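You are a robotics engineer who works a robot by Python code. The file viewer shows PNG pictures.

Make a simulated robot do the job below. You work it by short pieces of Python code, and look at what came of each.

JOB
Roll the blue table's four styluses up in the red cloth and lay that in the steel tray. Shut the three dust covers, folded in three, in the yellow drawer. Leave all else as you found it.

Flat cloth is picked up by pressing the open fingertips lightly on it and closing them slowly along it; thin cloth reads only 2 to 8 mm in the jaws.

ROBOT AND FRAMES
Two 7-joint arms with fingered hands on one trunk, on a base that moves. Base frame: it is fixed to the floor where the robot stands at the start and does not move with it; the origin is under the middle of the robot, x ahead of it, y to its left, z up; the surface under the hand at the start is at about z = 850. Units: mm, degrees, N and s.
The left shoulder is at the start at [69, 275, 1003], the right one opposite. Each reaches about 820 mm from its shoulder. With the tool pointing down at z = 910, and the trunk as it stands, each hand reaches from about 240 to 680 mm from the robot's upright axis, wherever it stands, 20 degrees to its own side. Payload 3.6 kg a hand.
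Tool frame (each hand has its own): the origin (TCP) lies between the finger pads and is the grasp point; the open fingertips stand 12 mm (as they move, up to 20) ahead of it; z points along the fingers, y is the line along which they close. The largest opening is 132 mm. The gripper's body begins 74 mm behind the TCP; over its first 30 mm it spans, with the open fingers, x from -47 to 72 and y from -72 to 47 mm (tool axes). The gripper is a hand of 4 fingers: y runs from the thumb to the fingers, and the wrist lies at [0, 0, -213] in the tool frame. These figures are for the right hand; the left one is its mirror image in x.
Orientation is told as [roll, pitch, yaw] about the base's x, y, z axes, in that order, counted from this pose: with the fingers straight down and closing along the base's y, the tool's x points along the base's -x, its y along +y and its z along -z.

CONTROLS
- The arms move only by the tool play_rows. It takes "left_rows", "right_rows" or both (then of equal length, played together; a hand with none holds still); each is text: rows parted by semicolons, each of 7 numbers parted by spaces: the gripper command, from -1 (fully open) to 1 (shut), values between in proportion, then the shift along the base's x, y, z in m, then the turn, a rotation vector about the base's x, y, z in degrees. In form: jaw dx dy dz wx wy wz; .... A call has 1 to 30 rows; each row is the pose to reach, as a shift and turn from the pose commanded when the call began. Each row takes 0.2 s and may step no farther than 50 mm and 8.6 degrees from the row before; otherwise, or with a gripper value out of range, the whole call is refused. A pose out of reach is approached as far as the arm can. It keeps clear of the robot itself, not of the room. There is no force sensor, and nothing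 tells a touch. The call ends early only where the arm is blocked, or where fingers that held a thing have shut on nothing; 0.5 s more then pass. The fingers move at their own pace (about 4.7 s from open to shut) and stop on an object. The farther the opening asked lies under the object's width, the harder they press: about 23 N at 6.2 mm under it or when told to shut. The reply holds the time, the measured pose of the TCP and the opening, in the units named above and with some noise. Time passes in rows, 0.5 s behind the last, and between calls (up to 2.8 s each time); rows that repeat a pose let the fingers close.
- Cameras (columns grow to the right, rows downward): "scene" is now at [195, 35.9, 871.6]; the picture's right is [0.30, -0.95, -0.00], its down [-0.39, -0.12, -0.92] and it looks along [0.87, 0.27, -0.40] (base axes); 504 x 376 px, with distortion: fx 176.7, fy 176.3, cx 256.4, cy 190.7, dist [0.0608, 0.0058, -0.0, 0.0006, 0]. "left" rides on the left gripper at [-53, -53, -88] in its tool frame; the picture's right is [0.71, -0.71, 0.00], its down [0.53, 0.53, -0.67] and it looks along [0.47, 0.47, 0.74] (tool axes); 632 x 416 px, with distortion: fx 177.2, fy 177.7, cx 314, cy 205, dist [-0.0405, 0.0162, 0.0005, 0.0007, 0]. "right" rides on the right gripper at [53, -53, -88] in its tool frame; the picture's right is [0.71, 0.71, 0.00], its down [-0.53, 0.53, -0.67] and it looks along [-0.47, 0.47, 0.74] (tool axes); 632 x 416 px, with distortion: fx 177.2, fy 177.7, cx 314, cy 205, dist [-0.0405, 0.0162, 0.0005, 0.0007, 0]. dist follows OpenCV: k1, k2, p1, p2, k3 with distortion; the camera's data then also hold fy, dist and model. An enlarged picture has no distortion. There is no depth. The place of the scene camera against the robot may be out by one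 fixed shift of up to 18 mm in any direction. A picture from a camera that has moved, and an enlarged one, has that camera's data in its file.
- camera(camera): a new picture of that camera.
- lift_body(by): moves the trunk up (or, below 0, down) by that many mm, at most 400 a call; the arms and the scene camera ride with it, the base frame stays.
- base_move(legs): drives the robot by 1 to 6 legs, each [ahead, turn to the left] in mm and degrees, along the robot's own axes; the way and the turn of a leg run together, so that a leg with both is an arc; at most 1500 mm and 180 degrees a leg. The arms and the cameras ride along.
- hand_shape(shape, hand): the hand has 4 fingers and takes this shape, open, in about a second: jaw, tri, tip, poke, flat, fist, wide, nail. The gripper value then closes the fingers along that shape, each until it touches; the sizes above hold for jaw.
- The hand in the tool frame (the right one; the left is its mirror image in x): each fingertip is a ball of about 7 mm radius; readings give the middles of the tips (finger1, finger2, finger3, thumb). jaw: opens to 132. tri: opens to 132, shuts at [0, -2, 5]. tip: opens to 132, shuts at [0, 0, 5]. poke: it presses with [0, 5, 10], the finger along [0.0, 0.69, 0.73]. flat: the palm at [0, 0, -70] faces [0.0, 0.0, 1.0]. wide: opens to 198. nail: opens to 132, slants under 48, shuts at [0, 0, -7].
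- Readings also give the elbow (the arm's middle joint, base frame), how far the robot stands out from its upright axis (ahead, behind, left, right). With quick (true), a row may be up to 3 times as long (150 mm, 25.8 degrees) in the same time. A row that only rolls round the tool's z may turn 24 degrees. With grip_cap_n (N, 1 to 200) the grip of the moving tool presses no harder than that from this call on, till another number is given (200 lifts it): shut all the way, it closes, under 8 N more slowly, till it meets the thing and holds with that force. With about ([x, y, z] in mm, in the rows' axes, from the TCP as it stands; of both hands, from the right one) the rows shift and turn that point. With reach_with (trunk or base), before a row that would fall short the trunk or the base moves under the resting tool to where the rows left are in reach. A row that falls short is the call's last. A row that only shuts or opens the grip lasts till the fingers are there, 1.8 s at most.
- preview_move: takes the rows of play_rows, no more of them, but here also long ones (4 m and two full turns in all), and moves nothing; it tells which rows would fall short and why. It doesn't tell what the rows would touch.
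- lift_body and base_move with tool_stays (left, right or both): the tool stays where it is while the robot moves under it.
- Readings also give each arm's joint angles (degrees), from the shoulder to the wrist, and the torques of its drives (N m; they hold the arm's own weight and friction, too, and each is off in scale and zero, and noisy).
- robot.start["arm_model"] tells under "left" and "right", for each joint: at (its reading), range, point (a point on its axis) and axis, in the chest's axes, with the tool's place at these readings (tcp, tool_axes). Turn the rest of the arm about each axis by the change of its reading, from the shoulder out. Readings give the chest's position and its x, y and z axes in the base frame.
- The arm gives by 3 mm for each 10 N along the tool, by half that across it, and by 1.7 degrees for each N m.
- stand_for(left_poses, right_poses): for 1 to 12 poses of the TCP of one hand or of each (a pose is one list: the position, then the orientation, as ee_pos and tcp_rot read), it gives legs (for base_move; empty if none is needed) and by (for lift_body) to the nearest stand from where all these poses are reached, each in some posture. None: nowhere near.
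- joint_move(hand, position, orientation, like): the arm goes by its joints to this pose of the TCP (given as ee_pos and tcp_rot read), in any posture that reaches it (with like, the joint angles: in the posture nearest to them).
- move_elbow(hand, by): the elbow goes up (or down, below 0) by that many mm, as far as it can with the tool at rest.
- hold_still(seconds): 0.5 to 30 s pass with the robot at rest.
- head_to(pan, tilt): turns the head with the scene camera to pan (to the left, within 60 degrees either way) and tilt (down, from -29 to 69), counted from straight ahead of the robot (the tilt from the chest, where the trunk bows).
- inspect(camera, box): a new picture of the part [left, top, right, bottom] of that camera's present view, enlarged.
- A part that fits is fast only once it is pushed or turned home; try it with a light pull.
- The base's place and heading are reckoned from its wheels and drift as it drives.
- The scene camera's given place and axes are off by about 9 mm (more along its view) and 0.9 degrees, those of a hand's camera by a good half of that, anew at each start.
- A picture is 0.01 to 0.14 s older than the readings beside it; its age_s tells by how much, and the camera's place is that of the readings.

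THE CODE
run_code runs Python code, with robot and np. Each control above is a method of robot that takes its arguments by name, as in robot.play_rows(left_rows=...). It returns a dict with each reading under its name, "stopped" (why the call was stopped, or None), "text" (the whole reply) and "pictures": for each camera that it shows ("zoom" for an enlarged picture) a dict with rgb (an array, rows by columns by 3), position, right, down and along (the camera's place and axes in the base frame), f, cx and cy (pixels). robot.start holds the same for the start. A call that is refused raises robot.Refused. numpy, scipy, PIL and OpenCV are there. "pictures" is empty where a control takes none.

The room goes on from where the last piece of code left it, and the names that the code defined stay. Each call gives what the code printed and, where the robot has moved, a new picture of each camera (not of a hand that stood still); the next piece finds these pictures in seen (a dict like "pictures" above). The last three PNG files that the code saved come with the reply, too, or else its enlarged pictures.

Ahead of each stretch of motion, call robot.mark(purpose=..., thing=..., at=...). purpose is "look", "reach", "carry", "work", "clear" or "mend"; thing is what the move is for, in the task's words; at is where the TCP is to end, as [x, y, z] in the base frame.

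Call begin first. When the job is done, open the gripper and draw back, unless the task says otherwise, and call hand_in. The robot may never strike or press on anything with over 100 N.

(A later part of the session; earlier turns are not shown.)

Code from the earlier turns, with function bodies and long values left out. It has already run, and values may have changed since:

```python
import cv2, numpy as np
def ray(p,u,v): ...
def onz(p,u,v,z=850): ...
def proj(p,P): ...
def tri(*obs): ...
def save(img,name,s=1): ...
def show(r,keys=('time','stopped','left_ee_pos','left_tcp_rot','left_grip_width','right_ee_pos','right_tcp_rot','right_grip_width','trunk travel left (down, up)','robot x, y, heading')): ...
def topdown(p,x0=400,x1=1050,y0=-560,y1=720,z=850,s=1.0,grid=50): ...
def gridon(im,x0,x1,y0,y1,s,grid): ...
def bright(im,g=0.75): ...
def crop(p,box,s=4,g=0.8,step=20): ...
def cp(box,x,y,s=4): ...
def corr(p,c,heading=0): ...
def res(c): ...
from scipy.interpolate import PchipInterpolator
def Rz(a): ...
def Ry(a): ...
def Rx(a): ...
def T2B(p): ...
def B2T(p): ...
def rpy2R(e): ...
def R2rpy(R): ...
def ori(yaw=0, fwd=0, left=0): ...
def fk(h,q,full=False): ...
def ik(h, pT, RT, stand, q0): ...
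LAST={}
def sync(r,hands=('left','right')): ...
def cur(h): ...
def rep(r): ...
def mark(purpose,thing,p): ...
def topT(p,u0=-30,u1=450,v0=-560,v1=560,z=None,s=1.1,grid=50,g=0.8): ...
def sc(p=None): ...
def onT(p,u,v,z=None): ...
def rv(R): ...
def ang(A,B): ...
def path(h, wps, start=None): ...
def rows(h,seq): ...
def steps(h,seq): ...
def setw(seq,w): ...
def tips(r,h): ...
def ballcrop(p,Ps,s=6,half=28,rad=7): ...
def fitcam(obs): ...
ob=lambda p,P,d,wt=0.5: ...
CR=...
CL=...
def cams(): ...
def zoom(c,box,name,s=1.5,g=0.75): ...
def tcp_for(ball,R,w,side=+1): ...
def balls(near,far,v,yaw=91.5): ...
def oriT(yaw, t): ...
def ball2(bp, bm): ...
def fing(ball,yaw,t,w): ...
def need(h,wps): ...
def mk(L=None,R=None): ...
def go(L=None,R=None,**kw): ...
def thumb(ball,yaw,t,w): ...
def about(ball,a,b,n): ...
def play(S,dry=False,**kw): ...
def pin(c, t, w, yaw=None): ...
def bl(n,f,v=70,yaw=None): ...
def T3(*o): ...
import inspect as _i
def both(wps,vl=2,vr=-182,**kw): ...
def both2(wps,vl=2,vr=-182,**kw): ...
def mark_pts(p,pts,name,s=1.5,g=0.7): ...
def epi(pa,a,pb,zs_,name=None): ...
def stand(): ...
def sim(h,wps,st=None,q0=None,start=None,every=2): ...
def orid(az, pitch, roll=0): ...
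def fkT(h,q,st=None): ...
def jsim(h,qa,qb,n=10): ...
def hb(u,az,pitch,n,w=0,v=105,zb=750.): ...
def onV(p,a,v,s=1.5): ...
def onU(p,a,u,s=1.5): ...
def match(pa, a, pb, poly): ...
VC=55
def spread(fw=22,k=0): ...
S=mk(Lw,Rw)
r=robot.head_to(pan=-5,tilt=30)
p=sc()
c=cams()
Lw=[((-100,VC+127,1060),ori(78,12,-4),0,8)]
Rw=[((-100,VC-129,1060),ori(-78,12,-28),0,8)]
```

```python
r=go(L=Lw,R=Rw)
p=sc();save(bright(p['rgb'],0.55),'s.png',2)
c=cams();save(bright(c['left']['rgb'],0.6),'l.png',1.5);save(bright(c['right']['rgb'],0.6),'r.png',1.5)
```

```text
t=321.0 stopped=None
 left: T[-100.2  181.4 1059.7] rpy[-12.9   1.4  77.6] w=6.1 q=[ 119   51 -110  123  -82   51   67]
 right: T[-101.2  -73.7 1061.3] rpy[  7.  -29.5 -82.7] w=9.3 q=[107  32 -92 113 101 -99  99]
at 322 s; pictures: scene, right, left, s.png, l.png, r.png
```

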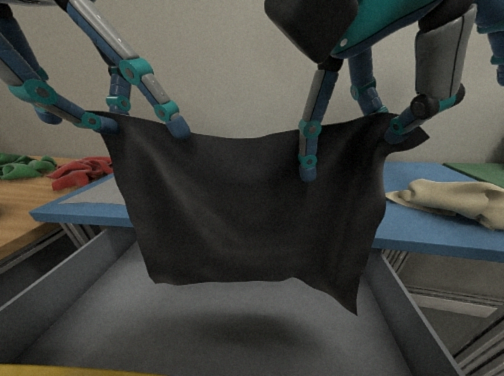

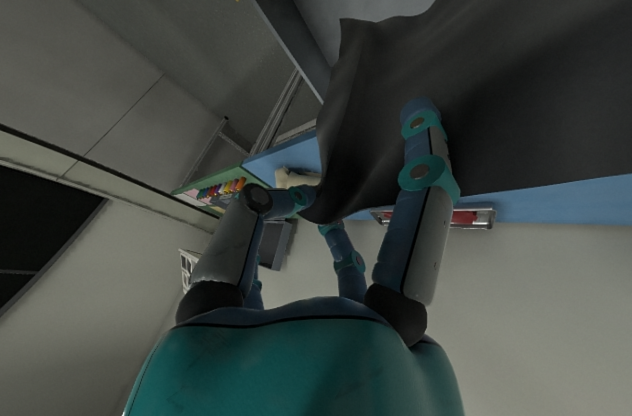

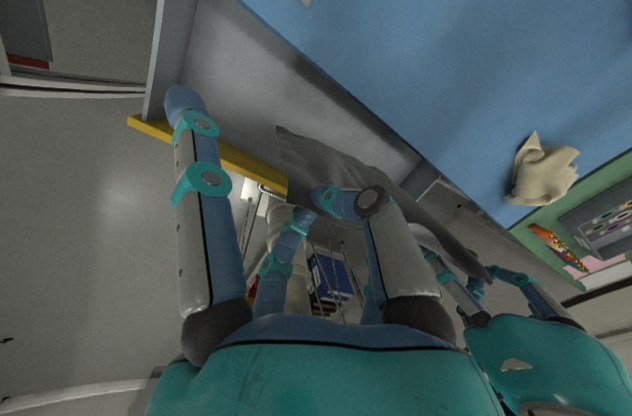

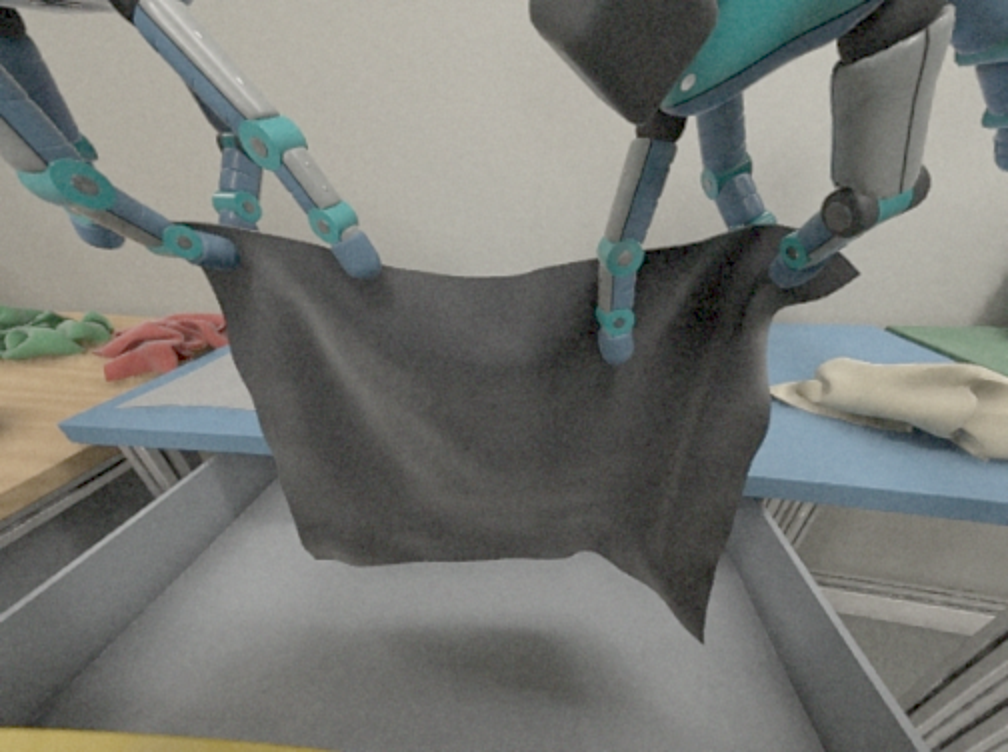

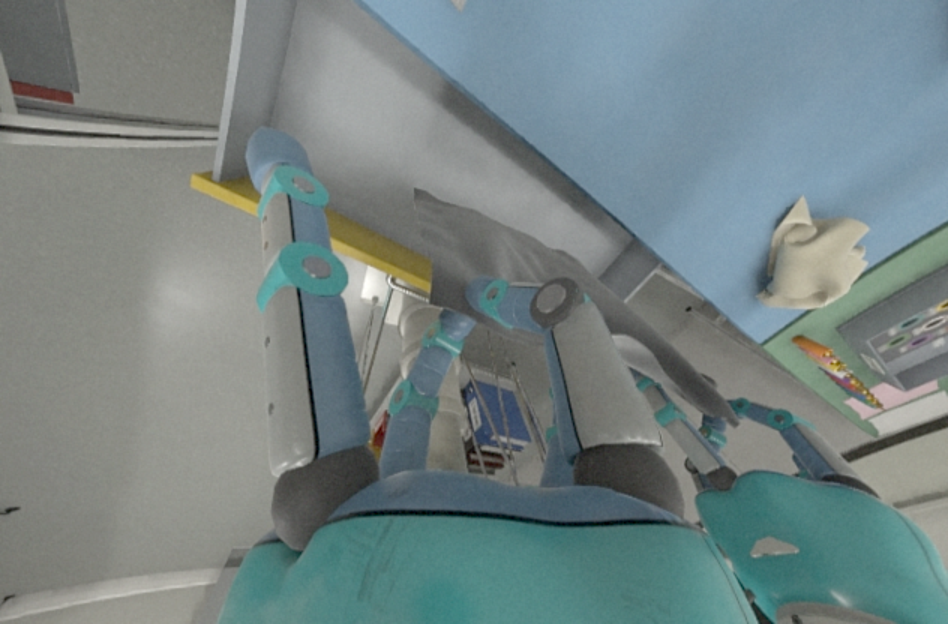

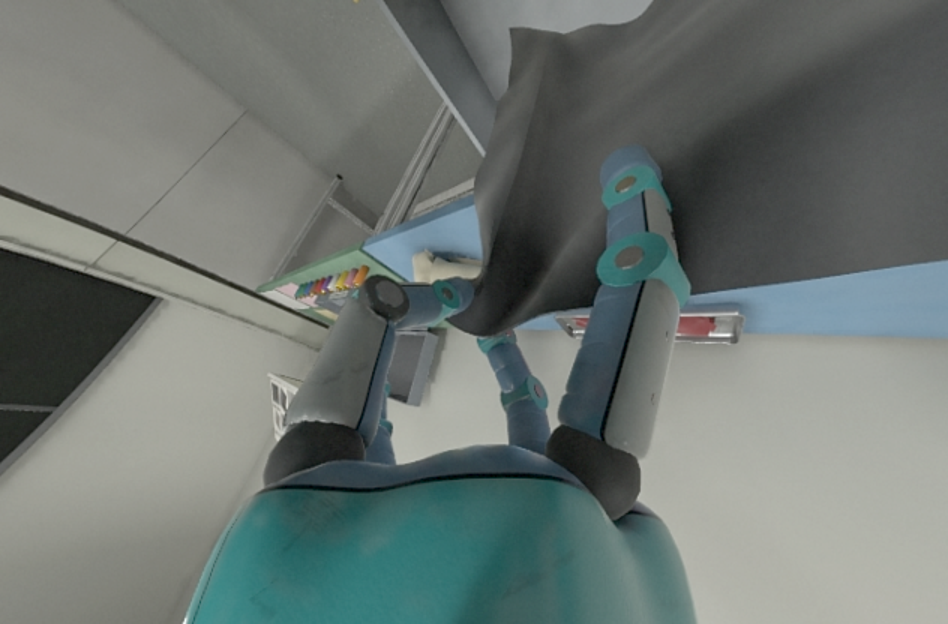

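```python
print('BL',T3((p,316*.75,558*.75),(c['left'],415,189)),'BR',T3((p,703*.75,642*.75),(c['right'],511,28)))
print('mid',match(p,(585*.75,551*.75),c['right'],[(511,28),(560,33),(590,27),(640,20),(655,0)]))
import time as _t
def sim2d(Lh,hem,Lg,muf,muc,traj,T=4.0,ds=6.,flare=-6.,th=2.5,rel=0.6,wall=None):
    # traj: rows (time fraction, x, z of the pinch, lean); x=0 under the start, floor z=0
    n=int(round((Lh+hem)/ds))+1;ds=(Lh+hem)/(n-1);k=int(round(Lh/ds));g=9810.;dt=2e-4
    traj=np.array(traj,float);f=PchipInterpolator(traj[:,0],traj[:,1:])
    X=np.c_[np.full(n,traj[0,1]),traj[0,2]+(np.arange(n)-k)*ds];X[:8,0]+=flare*(1-np.arange(8)/8)**2
    V=np.zeros_like(X);ks=g*260/0.01/ds**2;kb=g*Lg**3/ds**4;kc=6e6
    I,J=np.triu_indices(n-1,3);I,J=np.r_[I,J],np.r_[J,I];snaps=[];N=int((T+rel)/dt);P=f(np.clip(np.arange(N)*dt/T,0,1))
    for it in range(N):
        E=X[1:]-X[:-1];l=np.hypot(E[:,0],E[:,1]);t=E/l[:,None]
        Fs=(ks*(l-ds)+150*((V[1:]-V[:-1])*t).sum(1))[:,None]*t;F=np.zeros_like(X);F[:-1]+=Fs;F[1:]-=Fs
        K=kb*(E[1:]-E[:-1]);F[:-2]-=K;F[1:-1]+=2*K;F[2:]-=K
        F[:,1]-=g;F-=9*V
        Nf=np.maximum(0,kc*(th/2-X[:,1])-800*V[:,1]*(X[:,1]<th/2));F[:,1]+=Nf;F[:,0]-=np.clip(V[:,0]*2500,-muf*Nf,muf*Nf)
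        if it%25==0:
            D=X[I]-(X[J]+X[J+1])/2;m=np.hypot(D[:,0],D[:,1])<ds+3;ci,cj=I[m],J[m]
        if len(ci):
            D=X[ci]-X[cj];s=(D*t[cj]).sum(1)/l[cj];dn=D[:,1]*t[cj,0]-D[:,0]*t[cj,1];m=(s>=0)&(s<1)&(np.abs(dn)<th)
            if m.any():
                a,b,s,dn=ci[m],cj[m],s[m,None],dn[m];nn=np.c_[-t[b,1],t[b,0]]*np.sign(dn)[:,None];dv=V[a]-V[b]*(1-s)-V[b+1]*s
                Nc=np.maximum(0,kc*0.3*(th-np.abs(dn))-300*(dv*nn).sum(1));Fc=Nc[:,None]*nn-np.clip((dv*t[b]).sum(1)*900,-muc*Nc,muc*Nc)[:,None]*t[b]
                np.add.at(F,a,Fc);np.add.at(F,b,-Fc*(1-s));np.add.at(F,b+1,-Fc*s)
        V+=F*dt
        if it*dt<T:
            x,z,a=P[it];d=np.array([np.sin(np.radians(a)),-np.cos(np.radians(a))])
            V[k]=(np.array([x,z])-X[k])/dt;V[k+1]=(np.array([x,z])-d*ds-X[k+1])/dt
        X+=V*dt
        if it%int(N/12)==0: snaps.append(X.copy())
    snaps.append(X.copy());return snaps
def res2d(X):
    x=X[:,0];n=len(x);i=int(np.argmax(x[:n*3//5]));j=i+int(np.argmin(x[i:]))
    return np.round([x[0],x[i],x[j],x[-1],X[:,1].max()]),np.round([i/(n-1),j/(n-1)],2)
def draw2d(SS,name):
    ims=[]
    for S_ in SS:
        im=np.full((620,330,3),255,np.uint8)
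        for i,X in enumerate(S_):
            cv2.polylines(im,[np.int32(np.c_[80+X[:,0]*2,600-X[:,1]*2])],False,(255,0,0) if i==len(S_)-1 else (150,150,150),2 if i==len(S_)-1 else 1,cv2.LINE_AA)
        ims.append(im)
    save(np.hstack(ims),name,1)
tr=[(0,0,255,0),(0.1,12,240,0),(0.38,85,170,0),(0.7,-8,100,0),(0.85,35,75,0),(1,66,32,0)]
t0=_t.time();SS=[sim2d(248,14,Lg,mu,0.6,tr) for Lg,mu in((14,0.5),(20,0.5),(26,0.5))]
print(_t.time()-t0,[res2d(s[-1]) for s in SS]);draw2d(SS,'sim.png')
```

```text
BL (array([-104. ,  202.2,  813.1]), 4.2) BR (array([-116.6, -107.8,  786.2]), 0.2)
mid (array([-75.6, -23. , 815.3]), 0.0)
4.249431848526001 [(array([-15.,  75.,   1.,  93.,  14.]), array([0.3, 0.6])), (array([-34., 106.,  -4.,  -4.,  18.]), array([0.6, 1. ])), (array([ 12.,  12., -68.,  97.,  24.]), array([0. , 0.3]))]
at 322 s; pictures: sim.png
```

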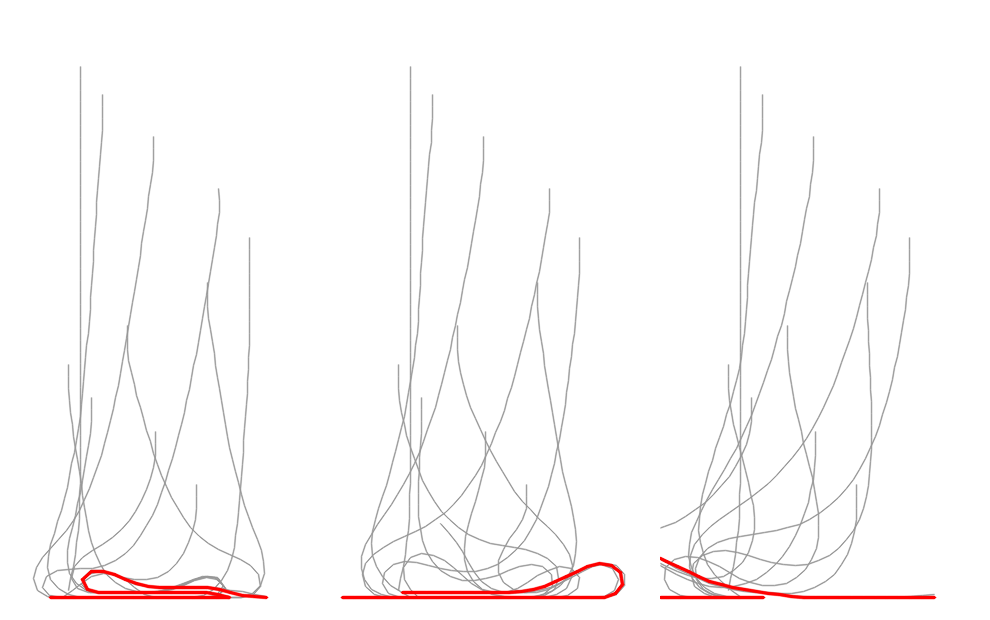

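```python
src=_i.getsource(sim2d)
src=src.replace("K=kb*(E[1:]-E[:-1]);F[:-2]-=K;F[1:-1]+=2*K;F[2:]-=K",
"ang_=np.arctan2(t[:-1,0]*t[1:,1]-t[:-1,1]*t[1:,0],(t[:-1]*t[1:]).sum(1));M=np.zeros(n);M[1:-1]=kb*ds*ds*ang_;Q_=((M[1:]-M[:-1])/l)[:,None]*np.c_[-t[:,1],t[:,0]];F[1:]+=Q_;F[:-1]-=Q_")
src=src.replace("F-=9*V","F-=2.5*V;Vl=V[:-2]-2*V[1:-1]+V[2:];F[1:-1]+=60*Vl;F[:-2]-=30*Vl;F[2:]-=30*Vl")
exec(src)
import os;print(os.cpu_count())
t0=_t.time();SS=[sim2d(248,14,Lg,mu,0.6,tr,T=5) for Lg,mu in((10,0.5),(14,0.5),(18,0.5))]
print(_t.time()-t0,[res2d(s[-1]) for s in SS]);draw2d(SS,'sim.png')
```

```text
2
7.648927688598633 [(array([ -8.,  76.,   5., 100.,  12.]), array([0.3, 0.6])), (array([-6., 75.,  2., 92., 16.]), array([0.3, 0.6])), (array([-3., 78.,  1., 86., 19.]), array([0.3, 0.7]))]
at 322 s; pictures: sim.png
```

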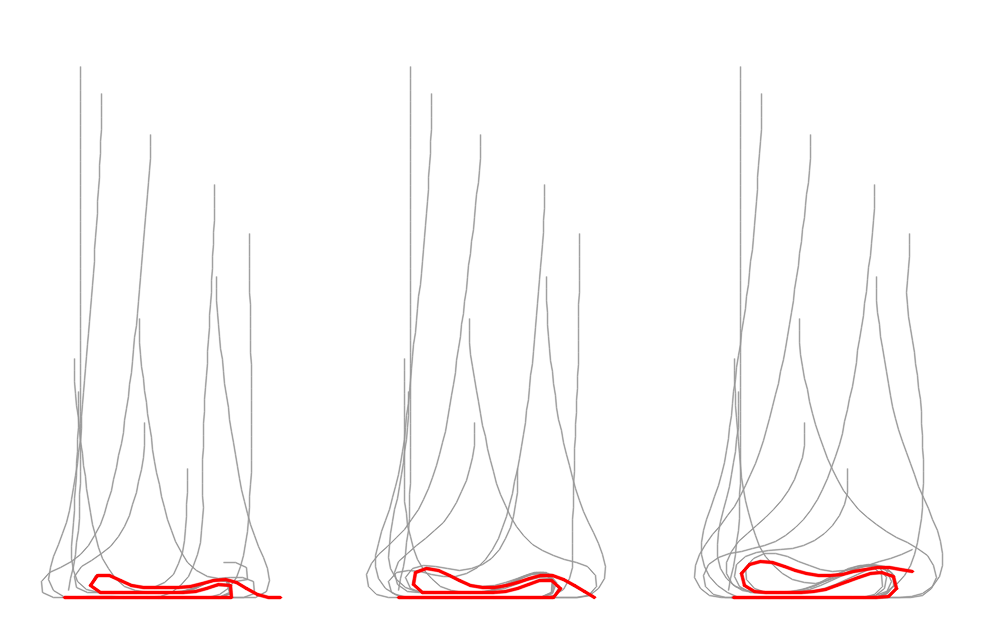

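```python
tr=[(0,0,255,0),(0.1,12,240,0),(0.38,85,170,0),(0.7,-6,98,0),(0.85,32,72,0),(1,60,34,0)]
cases=((12,0.5,0.6),(16,0.25,0.4),(20,0.5,0.6),(24,0.5,0.6),(28,0.5,0.6))
SS=[sim2d(248,14,Lg,mu,mc,tr,T=5) for Lg,mu,mc in cases]
np.set_printoptions(precision=2)
for cs,s in zip(cases,SS): print(cs,res2d(s[-1]))
np.set_printoptions(precision=1)
draw2d(SS,'sim.png')
```

```text
(12, 0.5, 0.6) (array([-7., 77.,  2., 91., 14.]), array([0.32, 0.64]))
(16, 0.25, 0.4) (array([ 53., 121.,  27.,  27.,  15.]), array([0.59, 1.  ]))
(20, 0.5, 0.6) (array([-6., 82., -2., 64., 23.]), array([0.36, 0.73]))
(24, 0.5, 0.6) (array([ 9., 87., 56., 56., 23.]), array([0.59, 1.  ]))
(28, 0.5, 0.6) (array([ 17.,  17., -69.,  88.,  27.]), array([0.  , 0.36]))
at 322 s; pictures: sim.png
```

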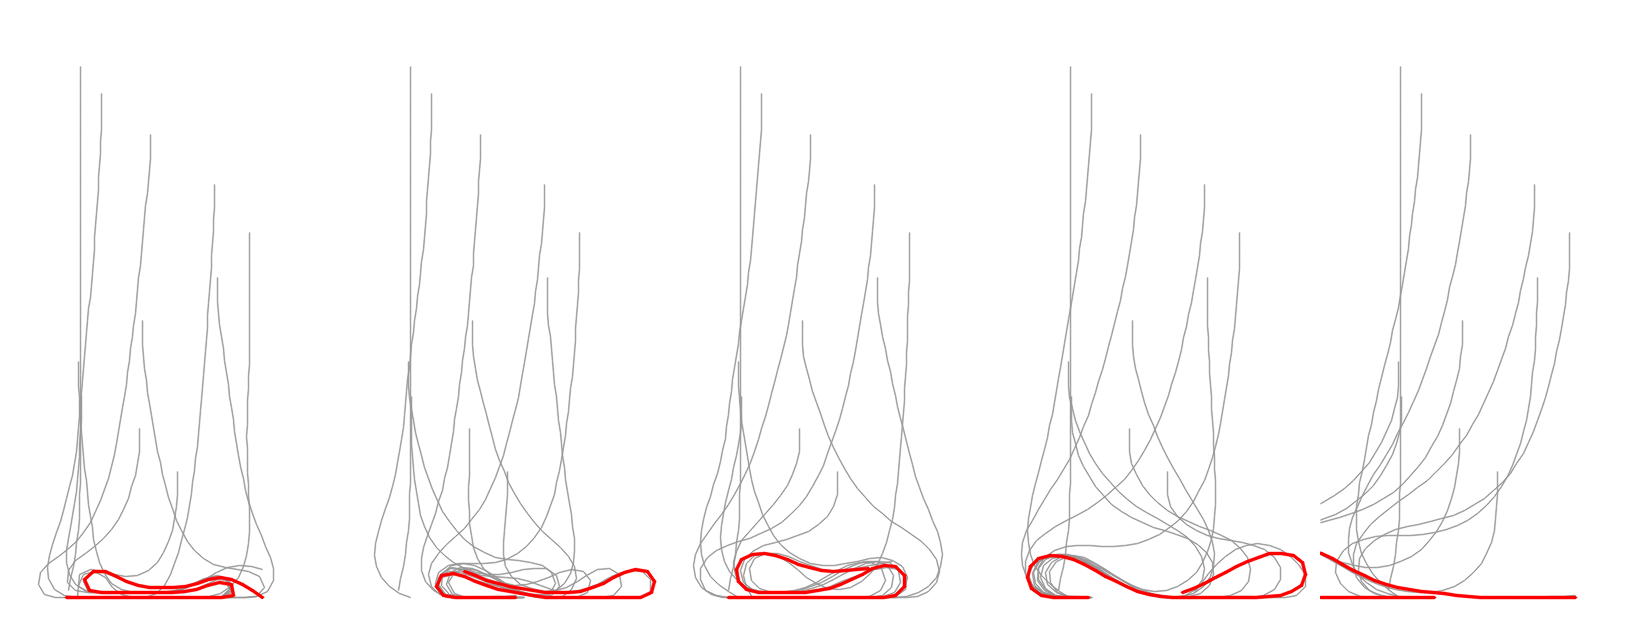

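```python
zs=zoom('scene',[130,230,400,350],'zs.png',s=1.5,g=0.5)
zr=corr(zoom('right',[290,0,490,110],'zr.png',s=1.5,g=0.5),CR)
zl=corr(zoom('left',[260,100,440,230],'zl.png',s=1.5,g=0.5),CL)
```

```text
at 322 s; pictures: zs.png, zr.png, zl.png
```

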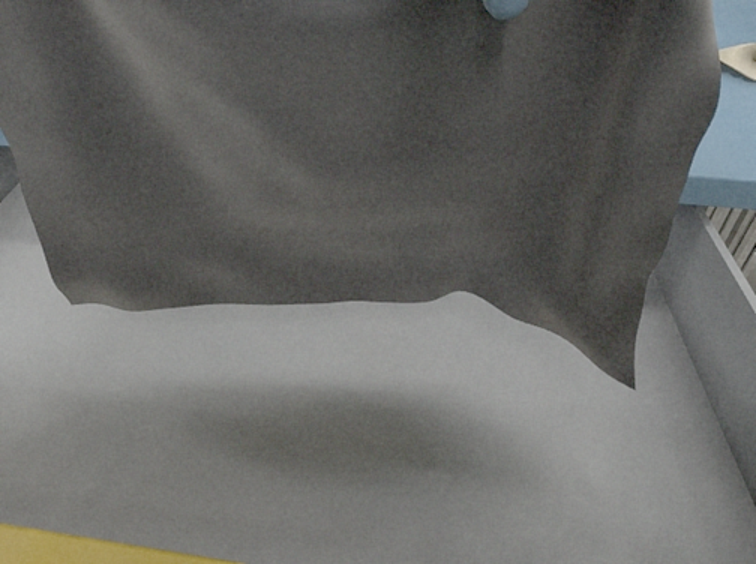

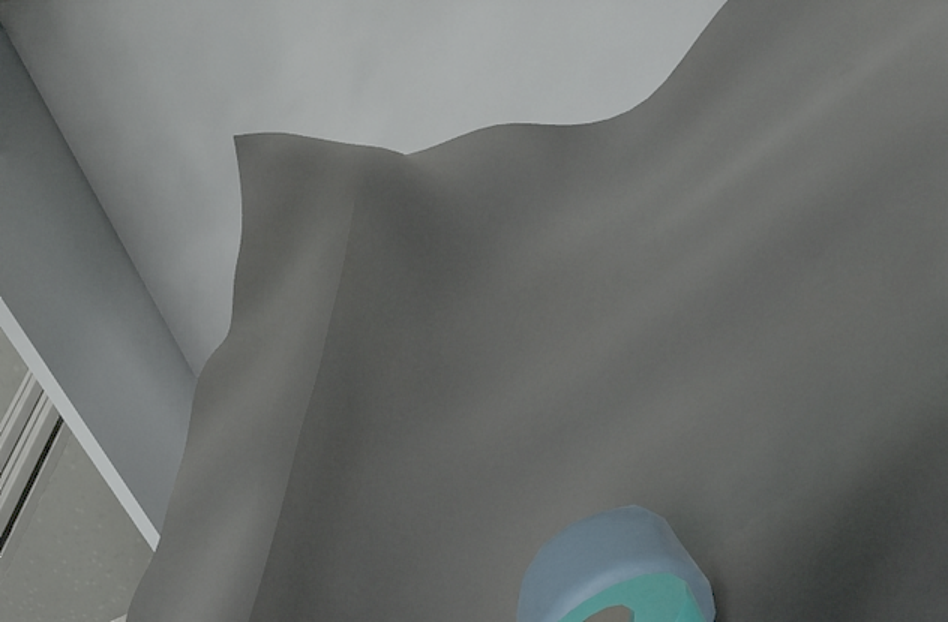

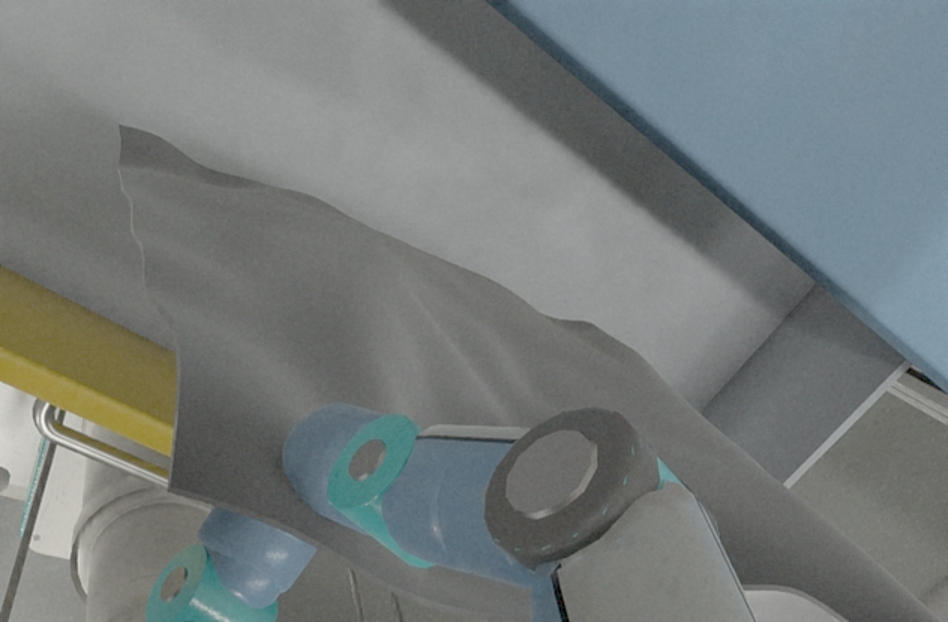

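```python
print('BR',T3((zs,635,390),(zr,234,136)),'BL',T3((zs,72,304),(zl,120,125)))
pr=[(234,136),(300,135),(405,155),(500,125),(590,124),(645,100),(727,0)]
for a in[(600,367),(560,337),(515,318),(460,291),(420,301)]: print(a,match(zs,a,zr,pr))
pl=[(120,125),(160,138),(215,170),(300,192),(390,237),(480,275),(550,317),(590,322),(640,355)]
for a in[(135,310),(230,303),(320,302),(420,301)]: print(a,match(zs,a,zl,pl))
print(B2T(zr['position']),B2T(zs['position']))
```

```text
BR (array([-123.3, -102.5,  814.3]), 3.2) BL (array([-105.7,  204.9,  805.7]), 2.1)
(600, 367) (array([-119.7,  -88. ,  824.3]), 0.0)
(560, 337) (array([-106.7,  -71.5,  825. ]), 0.1)
(515, 318) (array([-90.6, -53.1, 812.9]), 0.1)
(460, 291) (array([-73.9, -24.4, 808.4]), 0.0)
(420, 301) (array([-75.9,  -1.2, 798. ]), 0.0)
(135, 310) (array([-103.1,  165.4,  804.3]), 0.1)
(230, 303) (array([-92.1, 112.1, 802.7]), 0.0)
(320, 302) (array([-86. ,  58.9, 802.5]), 0.2)
(420, 301) (array([-82.1,  -0.5, 807.3]), 0.0)
[-175.9    8.1 1105.1] [-273.    19.1 1089.9]
at 322 s; pictures: none, as the robot has not moved
```

```python
ZF=726.
def lay(wps,half=131,vc=None,**kw):
    # wps: (u, TCP z, forward lean, right hand's side lean, rows)
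    vc=VC if vc is None else vc
    L=[((u,vc+half,z),ori(78,f,-2),None,n) for u,z,f,s,n in wps]
    R=[((u,vc-half,z),ori(-78,f,s),None,n) for u,z,f,s,n in wps]
    return go(L=L,R=R,**kw)
A=[(-150,1018,6,-28,5),(-162,992,4,-28,4),(-138,974,4,-28,4),(-108,946,4,-28,4),(-68,904,6,-28,5)]
if lay(A,dry=True):
    mark('work','dark dust cover',(-68,VC,904))
    r=lay(A)
    r=robot.head_to(pan=-5,tilt=55);LAST.update(r)
    p=sc();save(bright(p['rgb'],0.55),'s.png',2)
    c=cams();save(bright(c['left']['rgb'],0.6),'l.png',1.5);save(bright(c['right']['rgb'],0.6),'r.png',1.5)
```

```text
preview: every row is in reach
t=326.8 stopped=None
 left: T[-69.  186.3 904.1] rpy[-6.3  0.9 77.9] w=6.1 q=[ 101   37 -117  105  -91   44   64]
 right: T[-69.8 -75.5 904.8] rpy[  0.  -28.6 -79.4] w=9.3 q=[  90   24 -103   98   88  -89   90]
at 328 s; pictures: scene, right, left, s.png, l.png, r.png
```

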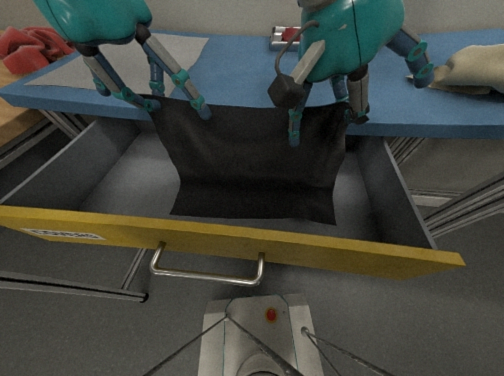

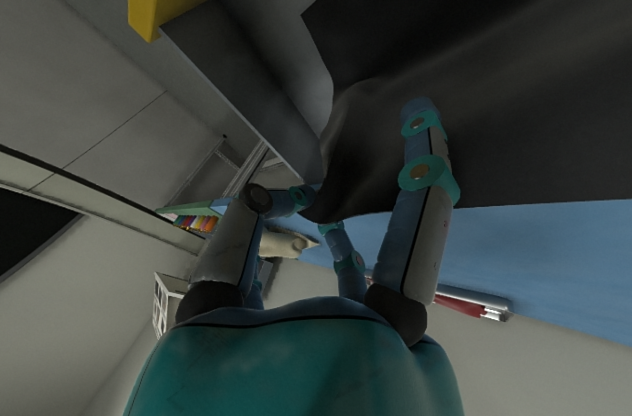

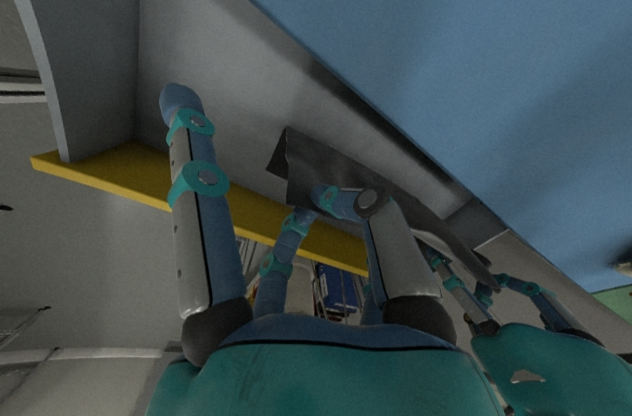

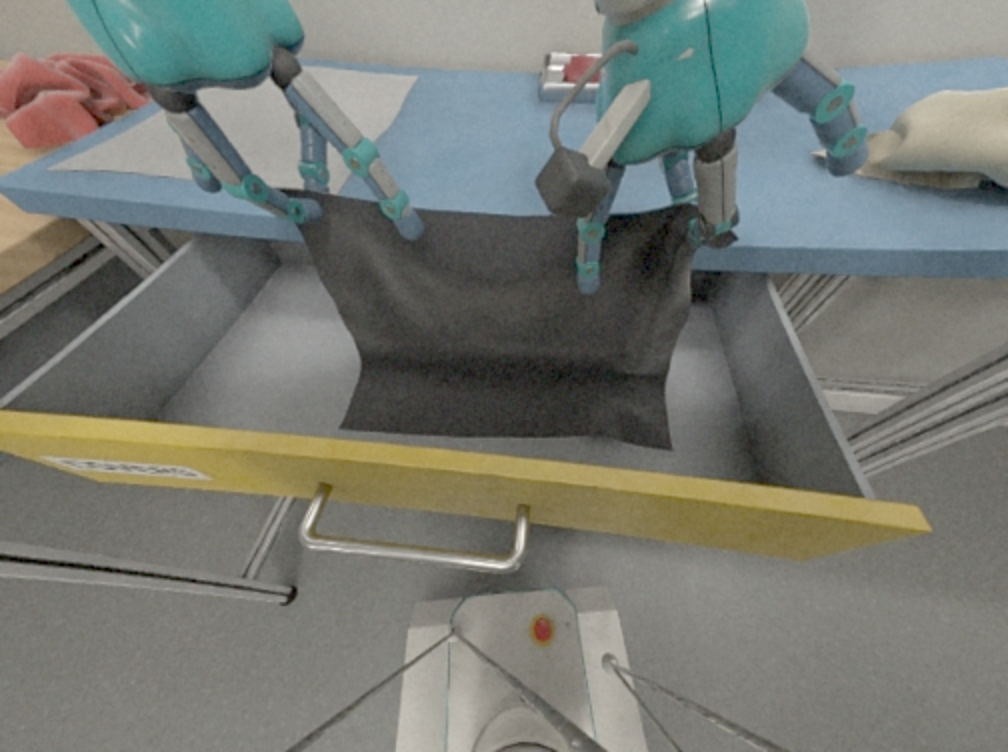

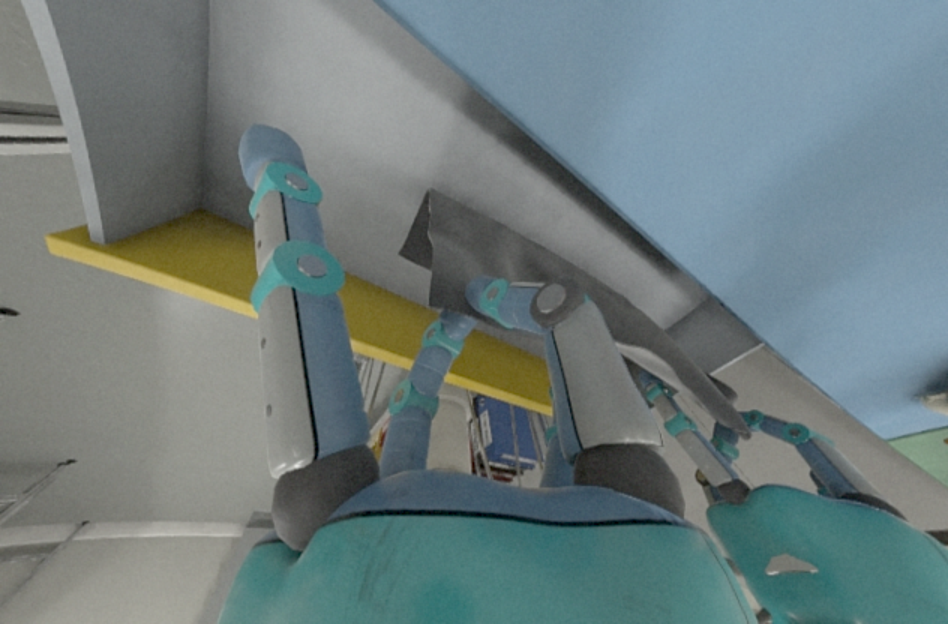

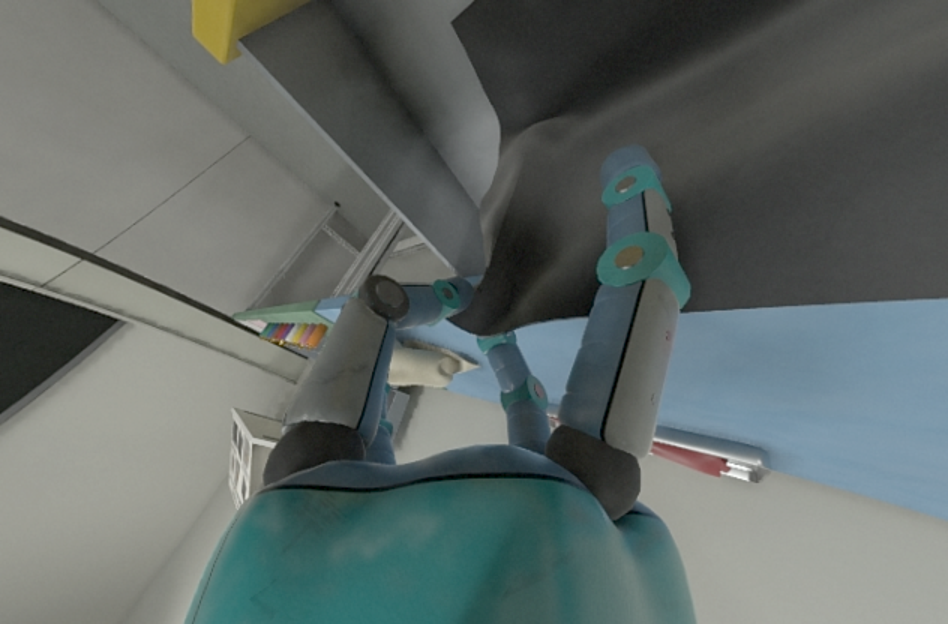

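```python
def S2(p,x,y): return (p,x*.75,y*.75)
print('BL',T3(S2(p,340,428),(c['left'],399,252)),'BR',T3(S2(p,672,449),(c['right'],452,22)))
print('bend L',T3(S2(p,361,364),(c['left'],430,188)),'bend R',T3(S2(p,665,378),(c['right'],499,125)))
print('front floor corner',onU(c['left'],(202,211),-208))
save(topT(p,-230,60,-220,400,z=728,s=1.6,g=0.55),'t.png',1)
```

```text
BL (array([-154. ,  206. ,  723.8]), 0.8) BR (array([-145.8, -113.6,  725.1]), 2.9)
bend L (array([-77.2, 209.2, 729.3]), 0.5) bend R (array([ -81.8, -107.5,  749.7]), 3.8)
front floor corner [-208.   384.7  722.7]
at 328 s; pictures: t.png
```

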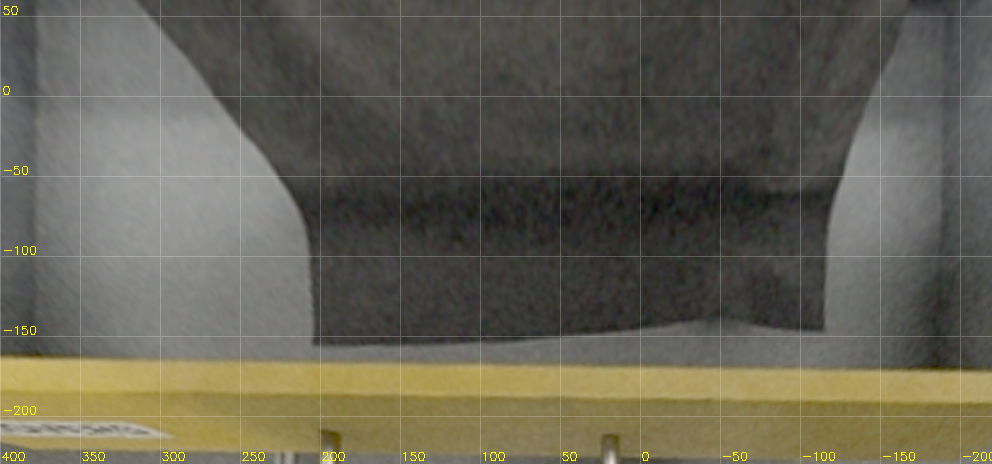

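```python
ZF=723.
np.set_printoptions(precision=2)
SS=[]
for tr in ([(0,-8,264,0),(0.1,16,246,0),(0.2,46,218,0),(0.35,86,176,0),(0.52,48,138,0),(0.7,-8,96,0),(0.85,26,62,0),(1,56,27,0)],
           [(0,-8,264,0),(0.1,16,246,0),(0.2,46,218,0),(0.35,86,176,0),(0.52,48,135,0),(0.7,-10,90,0),(0.85,24,58,0),(1,54,25,0)]):
    for Lg in (9,13):
        s=sim2d(254,12,Lg,0.6,0.6,tr,T=5,ds=5.);SS.append(s);print(Lg,res2d(s[-1]))
np.set_printoptions(precision=1)
draw2d(SS,'sim.png')
```

```text
9 (array([-11.,  81.,  -2.,  80.,  11.]), array([0.36, 0.68]))
13 (array([-9., 78., -5., 76., 15.]), array([0.34, 0.68]))
9 (array([-12.,  83.,  -2.,  75.,  11.]), array([0.36, 0.7 ]))
13 (array([-9., 80., -5., 72., 15.]), array([0.34, 0.68]))
at 328 s; pictures: sim.png
```

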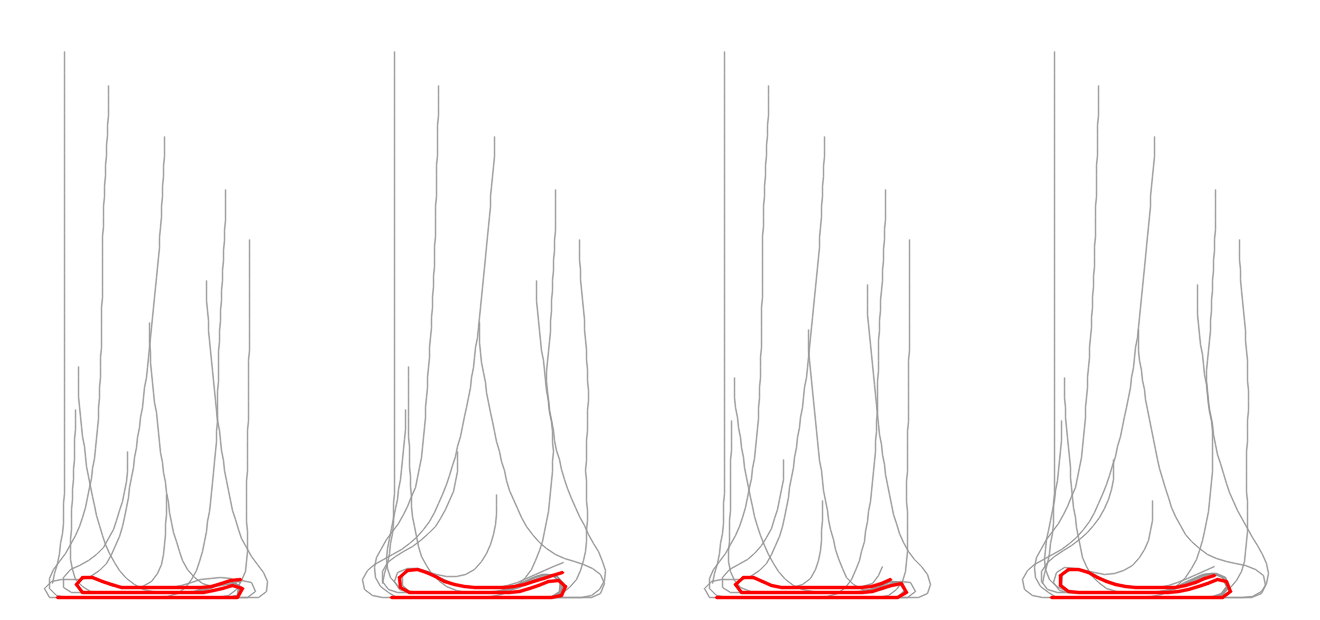

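```python
B=[(-95,866,5,-26,4),(-151,824,3,-22,6),(-117,790,6,-15,5),(-87,757,11,-8,5)]
if lay(B,half=132.5,dry=True):
    mark('work','dark dust cover',(-87,VC,757))
    r=lay(B,half=132.5)
    p=sc();save(bright(p['rgb'],0.55),'s.png',2)
    c=cams();save(bright(c['left']['rgb'],0.5),'l.png',1.5);save(bright(c['right']['rgb'],0.5),'r.png',1.5)
```

```text
preview: every row is in reach
t=332.6 stopped=None
 left: T[-87.3 187.3 757.3] rpy[-11.   -0.2  77.8] w=6.1 q=[  83   26 -123   95 -121   38   84]
 right: T[-89.  -77.9 757.5] rpy[  9.2  -9.9 -79.5] w=9.3 q=[  75   26 -112  100   58  -64  103]
at 333 s; pictures: scene, right, left, s.png, l.png, r.png
```

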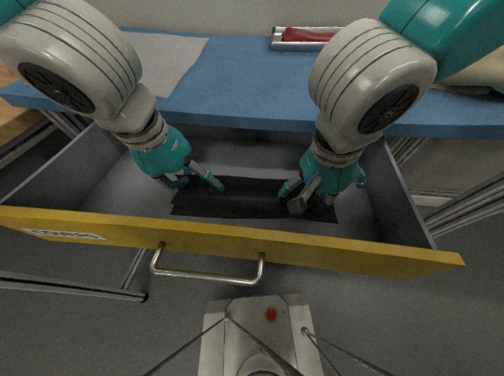

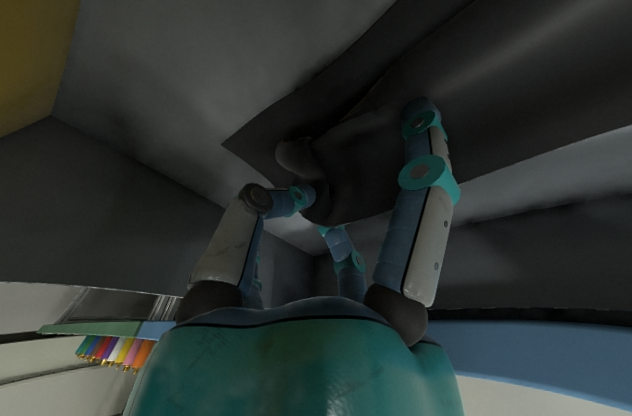

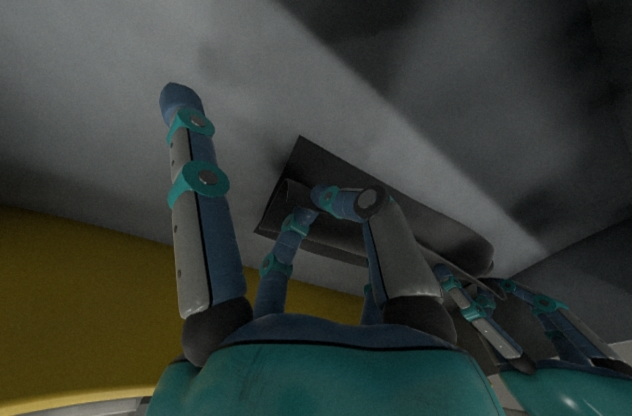

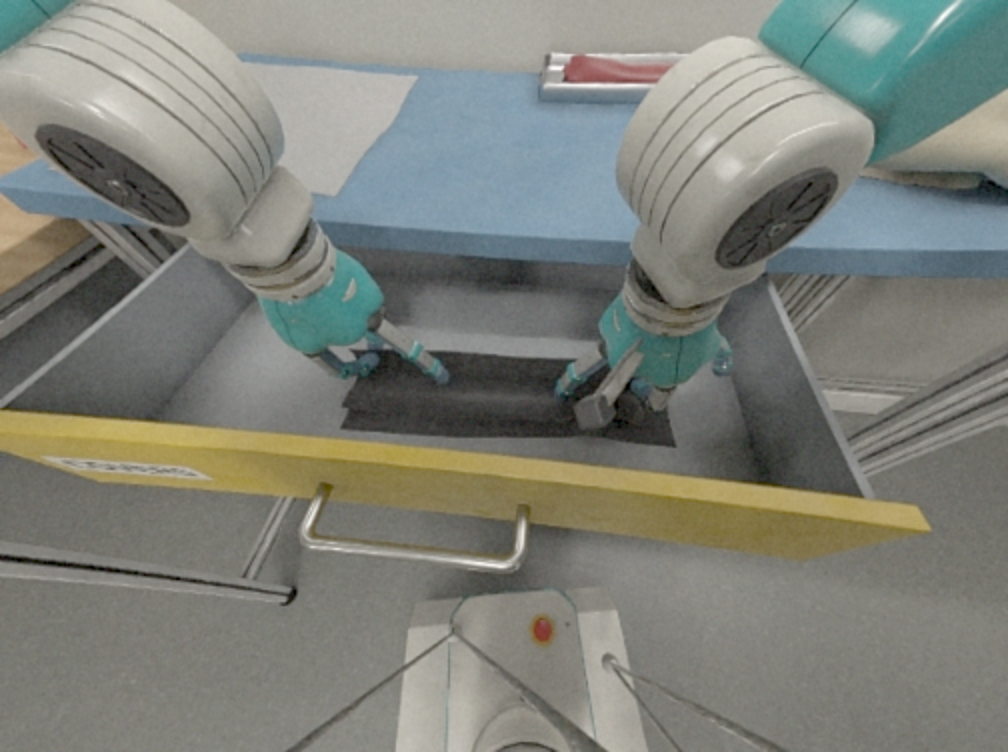

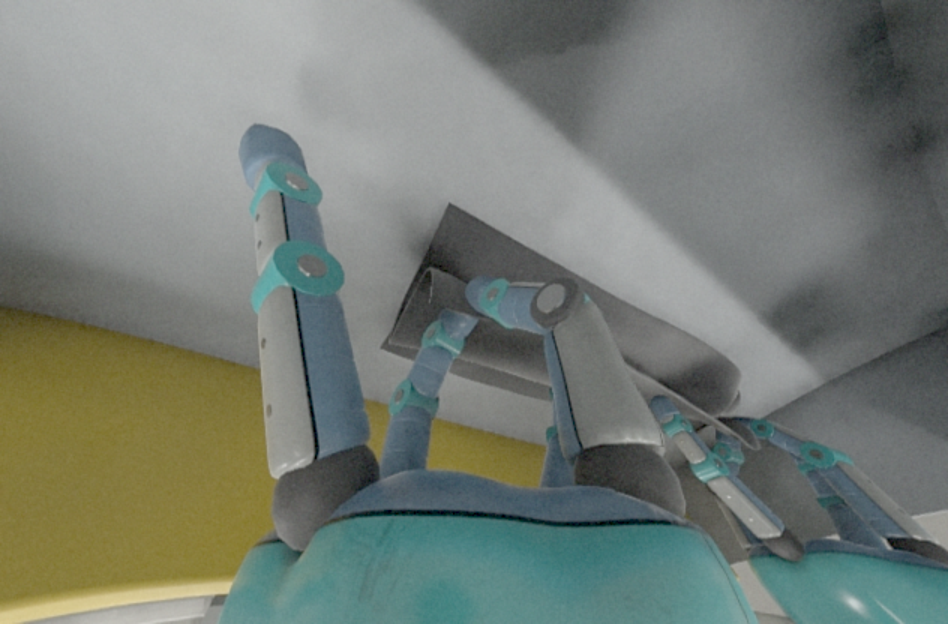

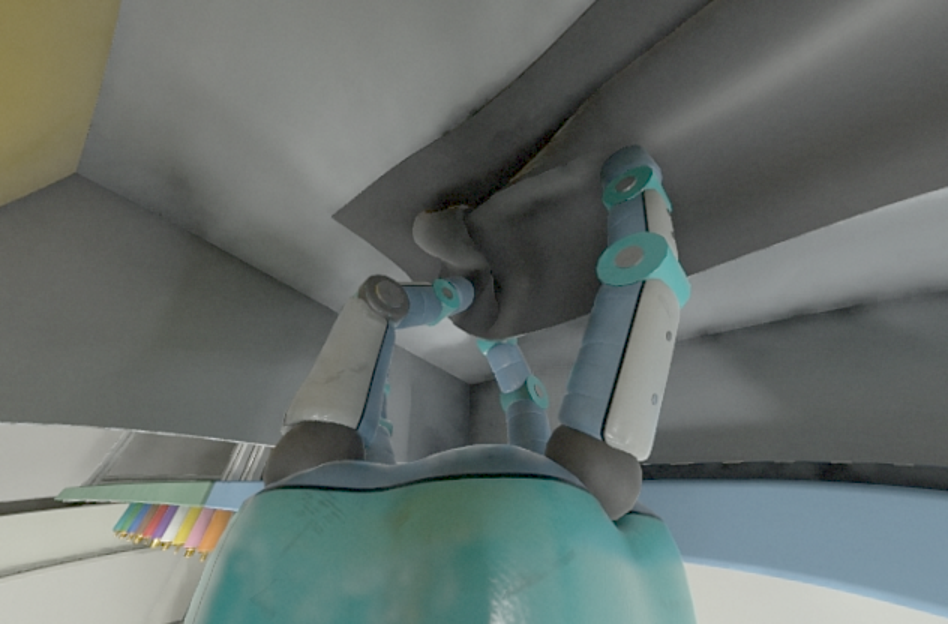

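```python
zs=zoom('scene',[160,150,350,240],'zs.png',s=1.5,g=0.45)
zr=corr(zoom('right',[200,70,420,250],'zr.png',s=1.5,g=0.42),CR)
zl=corr(zoom('left',[380,180,560,330],'zl.png',s=1.5,g=0.42),CL)
print('L first crease',onT(c['left'],450/1.5,204/1.5,728),'free edge',onT(c['left'],382/1.5,347/1.5,724),'2nd crease',onT(p,343/2,406/2,733))
```

```text
L first crease [-61.  210.8 728. ] free edge [-156.8  204.6  724. ] 2nd crease [-133.9  206.4  733. ]
at 333 s; pictures: zs.png, zr.png, zl.png
```

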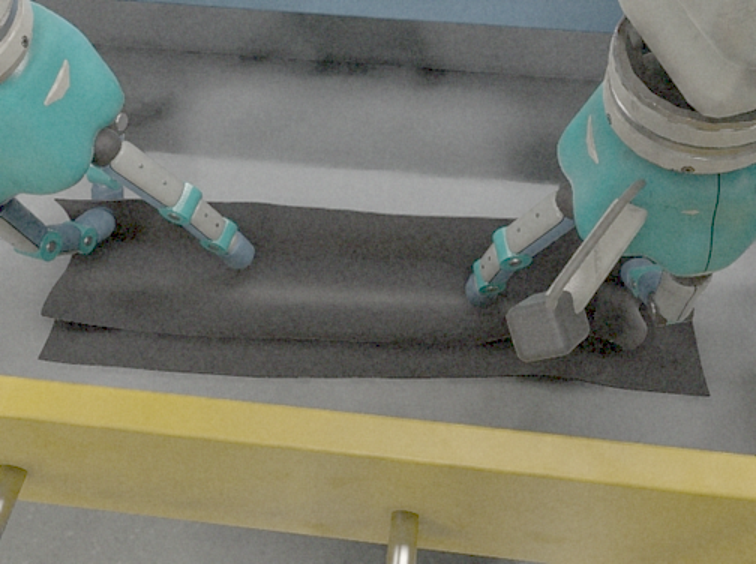

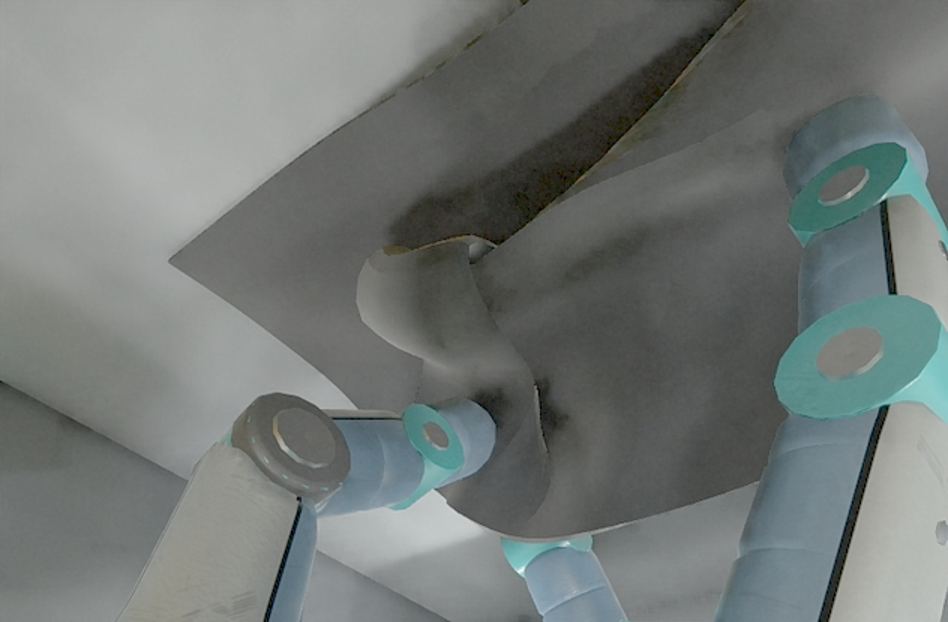

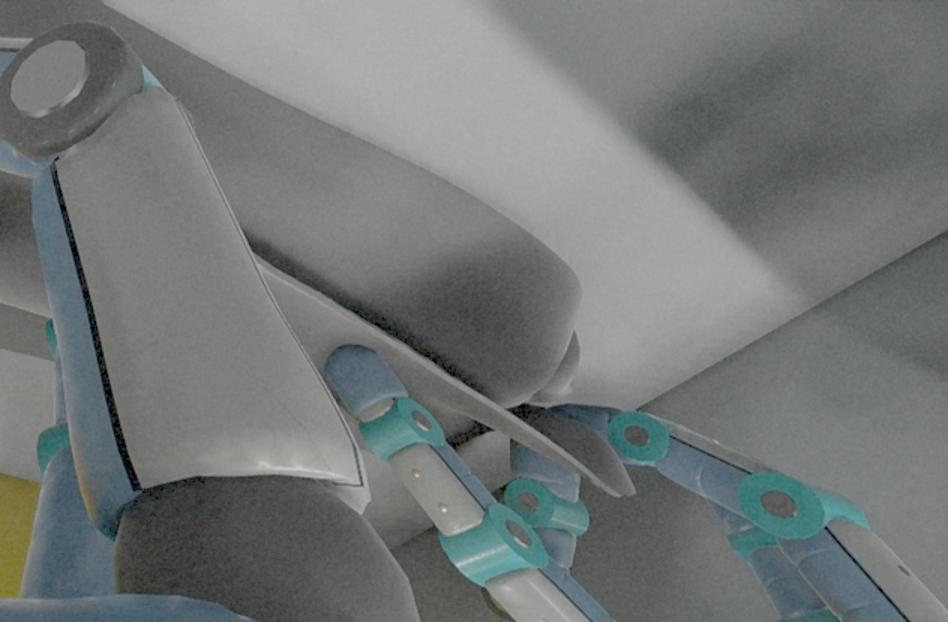

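```python
mark('mend','dark dust cover, right corner',(-87,-82,753))
r=go(R=[((-88,-79,754),ori(-78,11,-3),0,2),(None,None,16,4),(None,None,16,1)])
zs=zoom('scene',[250,150,370,240],'zs.png',s=1.5,g=0.45)
zr=corr(zoom('right',[200,70,420,270],'zr.png',s=1.5,g=0.42),CR)
zl=corr(zoom('left',[400,200,560,330],'zl.png',s=1.5,g=0.42),CL)
```

```text
t=334.8 stopped=None
 left: T[-87.3 187.4 757.3] rpy[-11.   -0.3  77.8] w=6.1 q=[  83   26 -123   95 -121   38   84]
 right: T[-89.2 -78.8 754.7] rpy[ 10.1  -5.3 -78.8] w=16.3 q=[  73   29 -112  102   53  -60  104]
at 335 s; pictures: scene, right, zs.png, zr.png, zl.png
```

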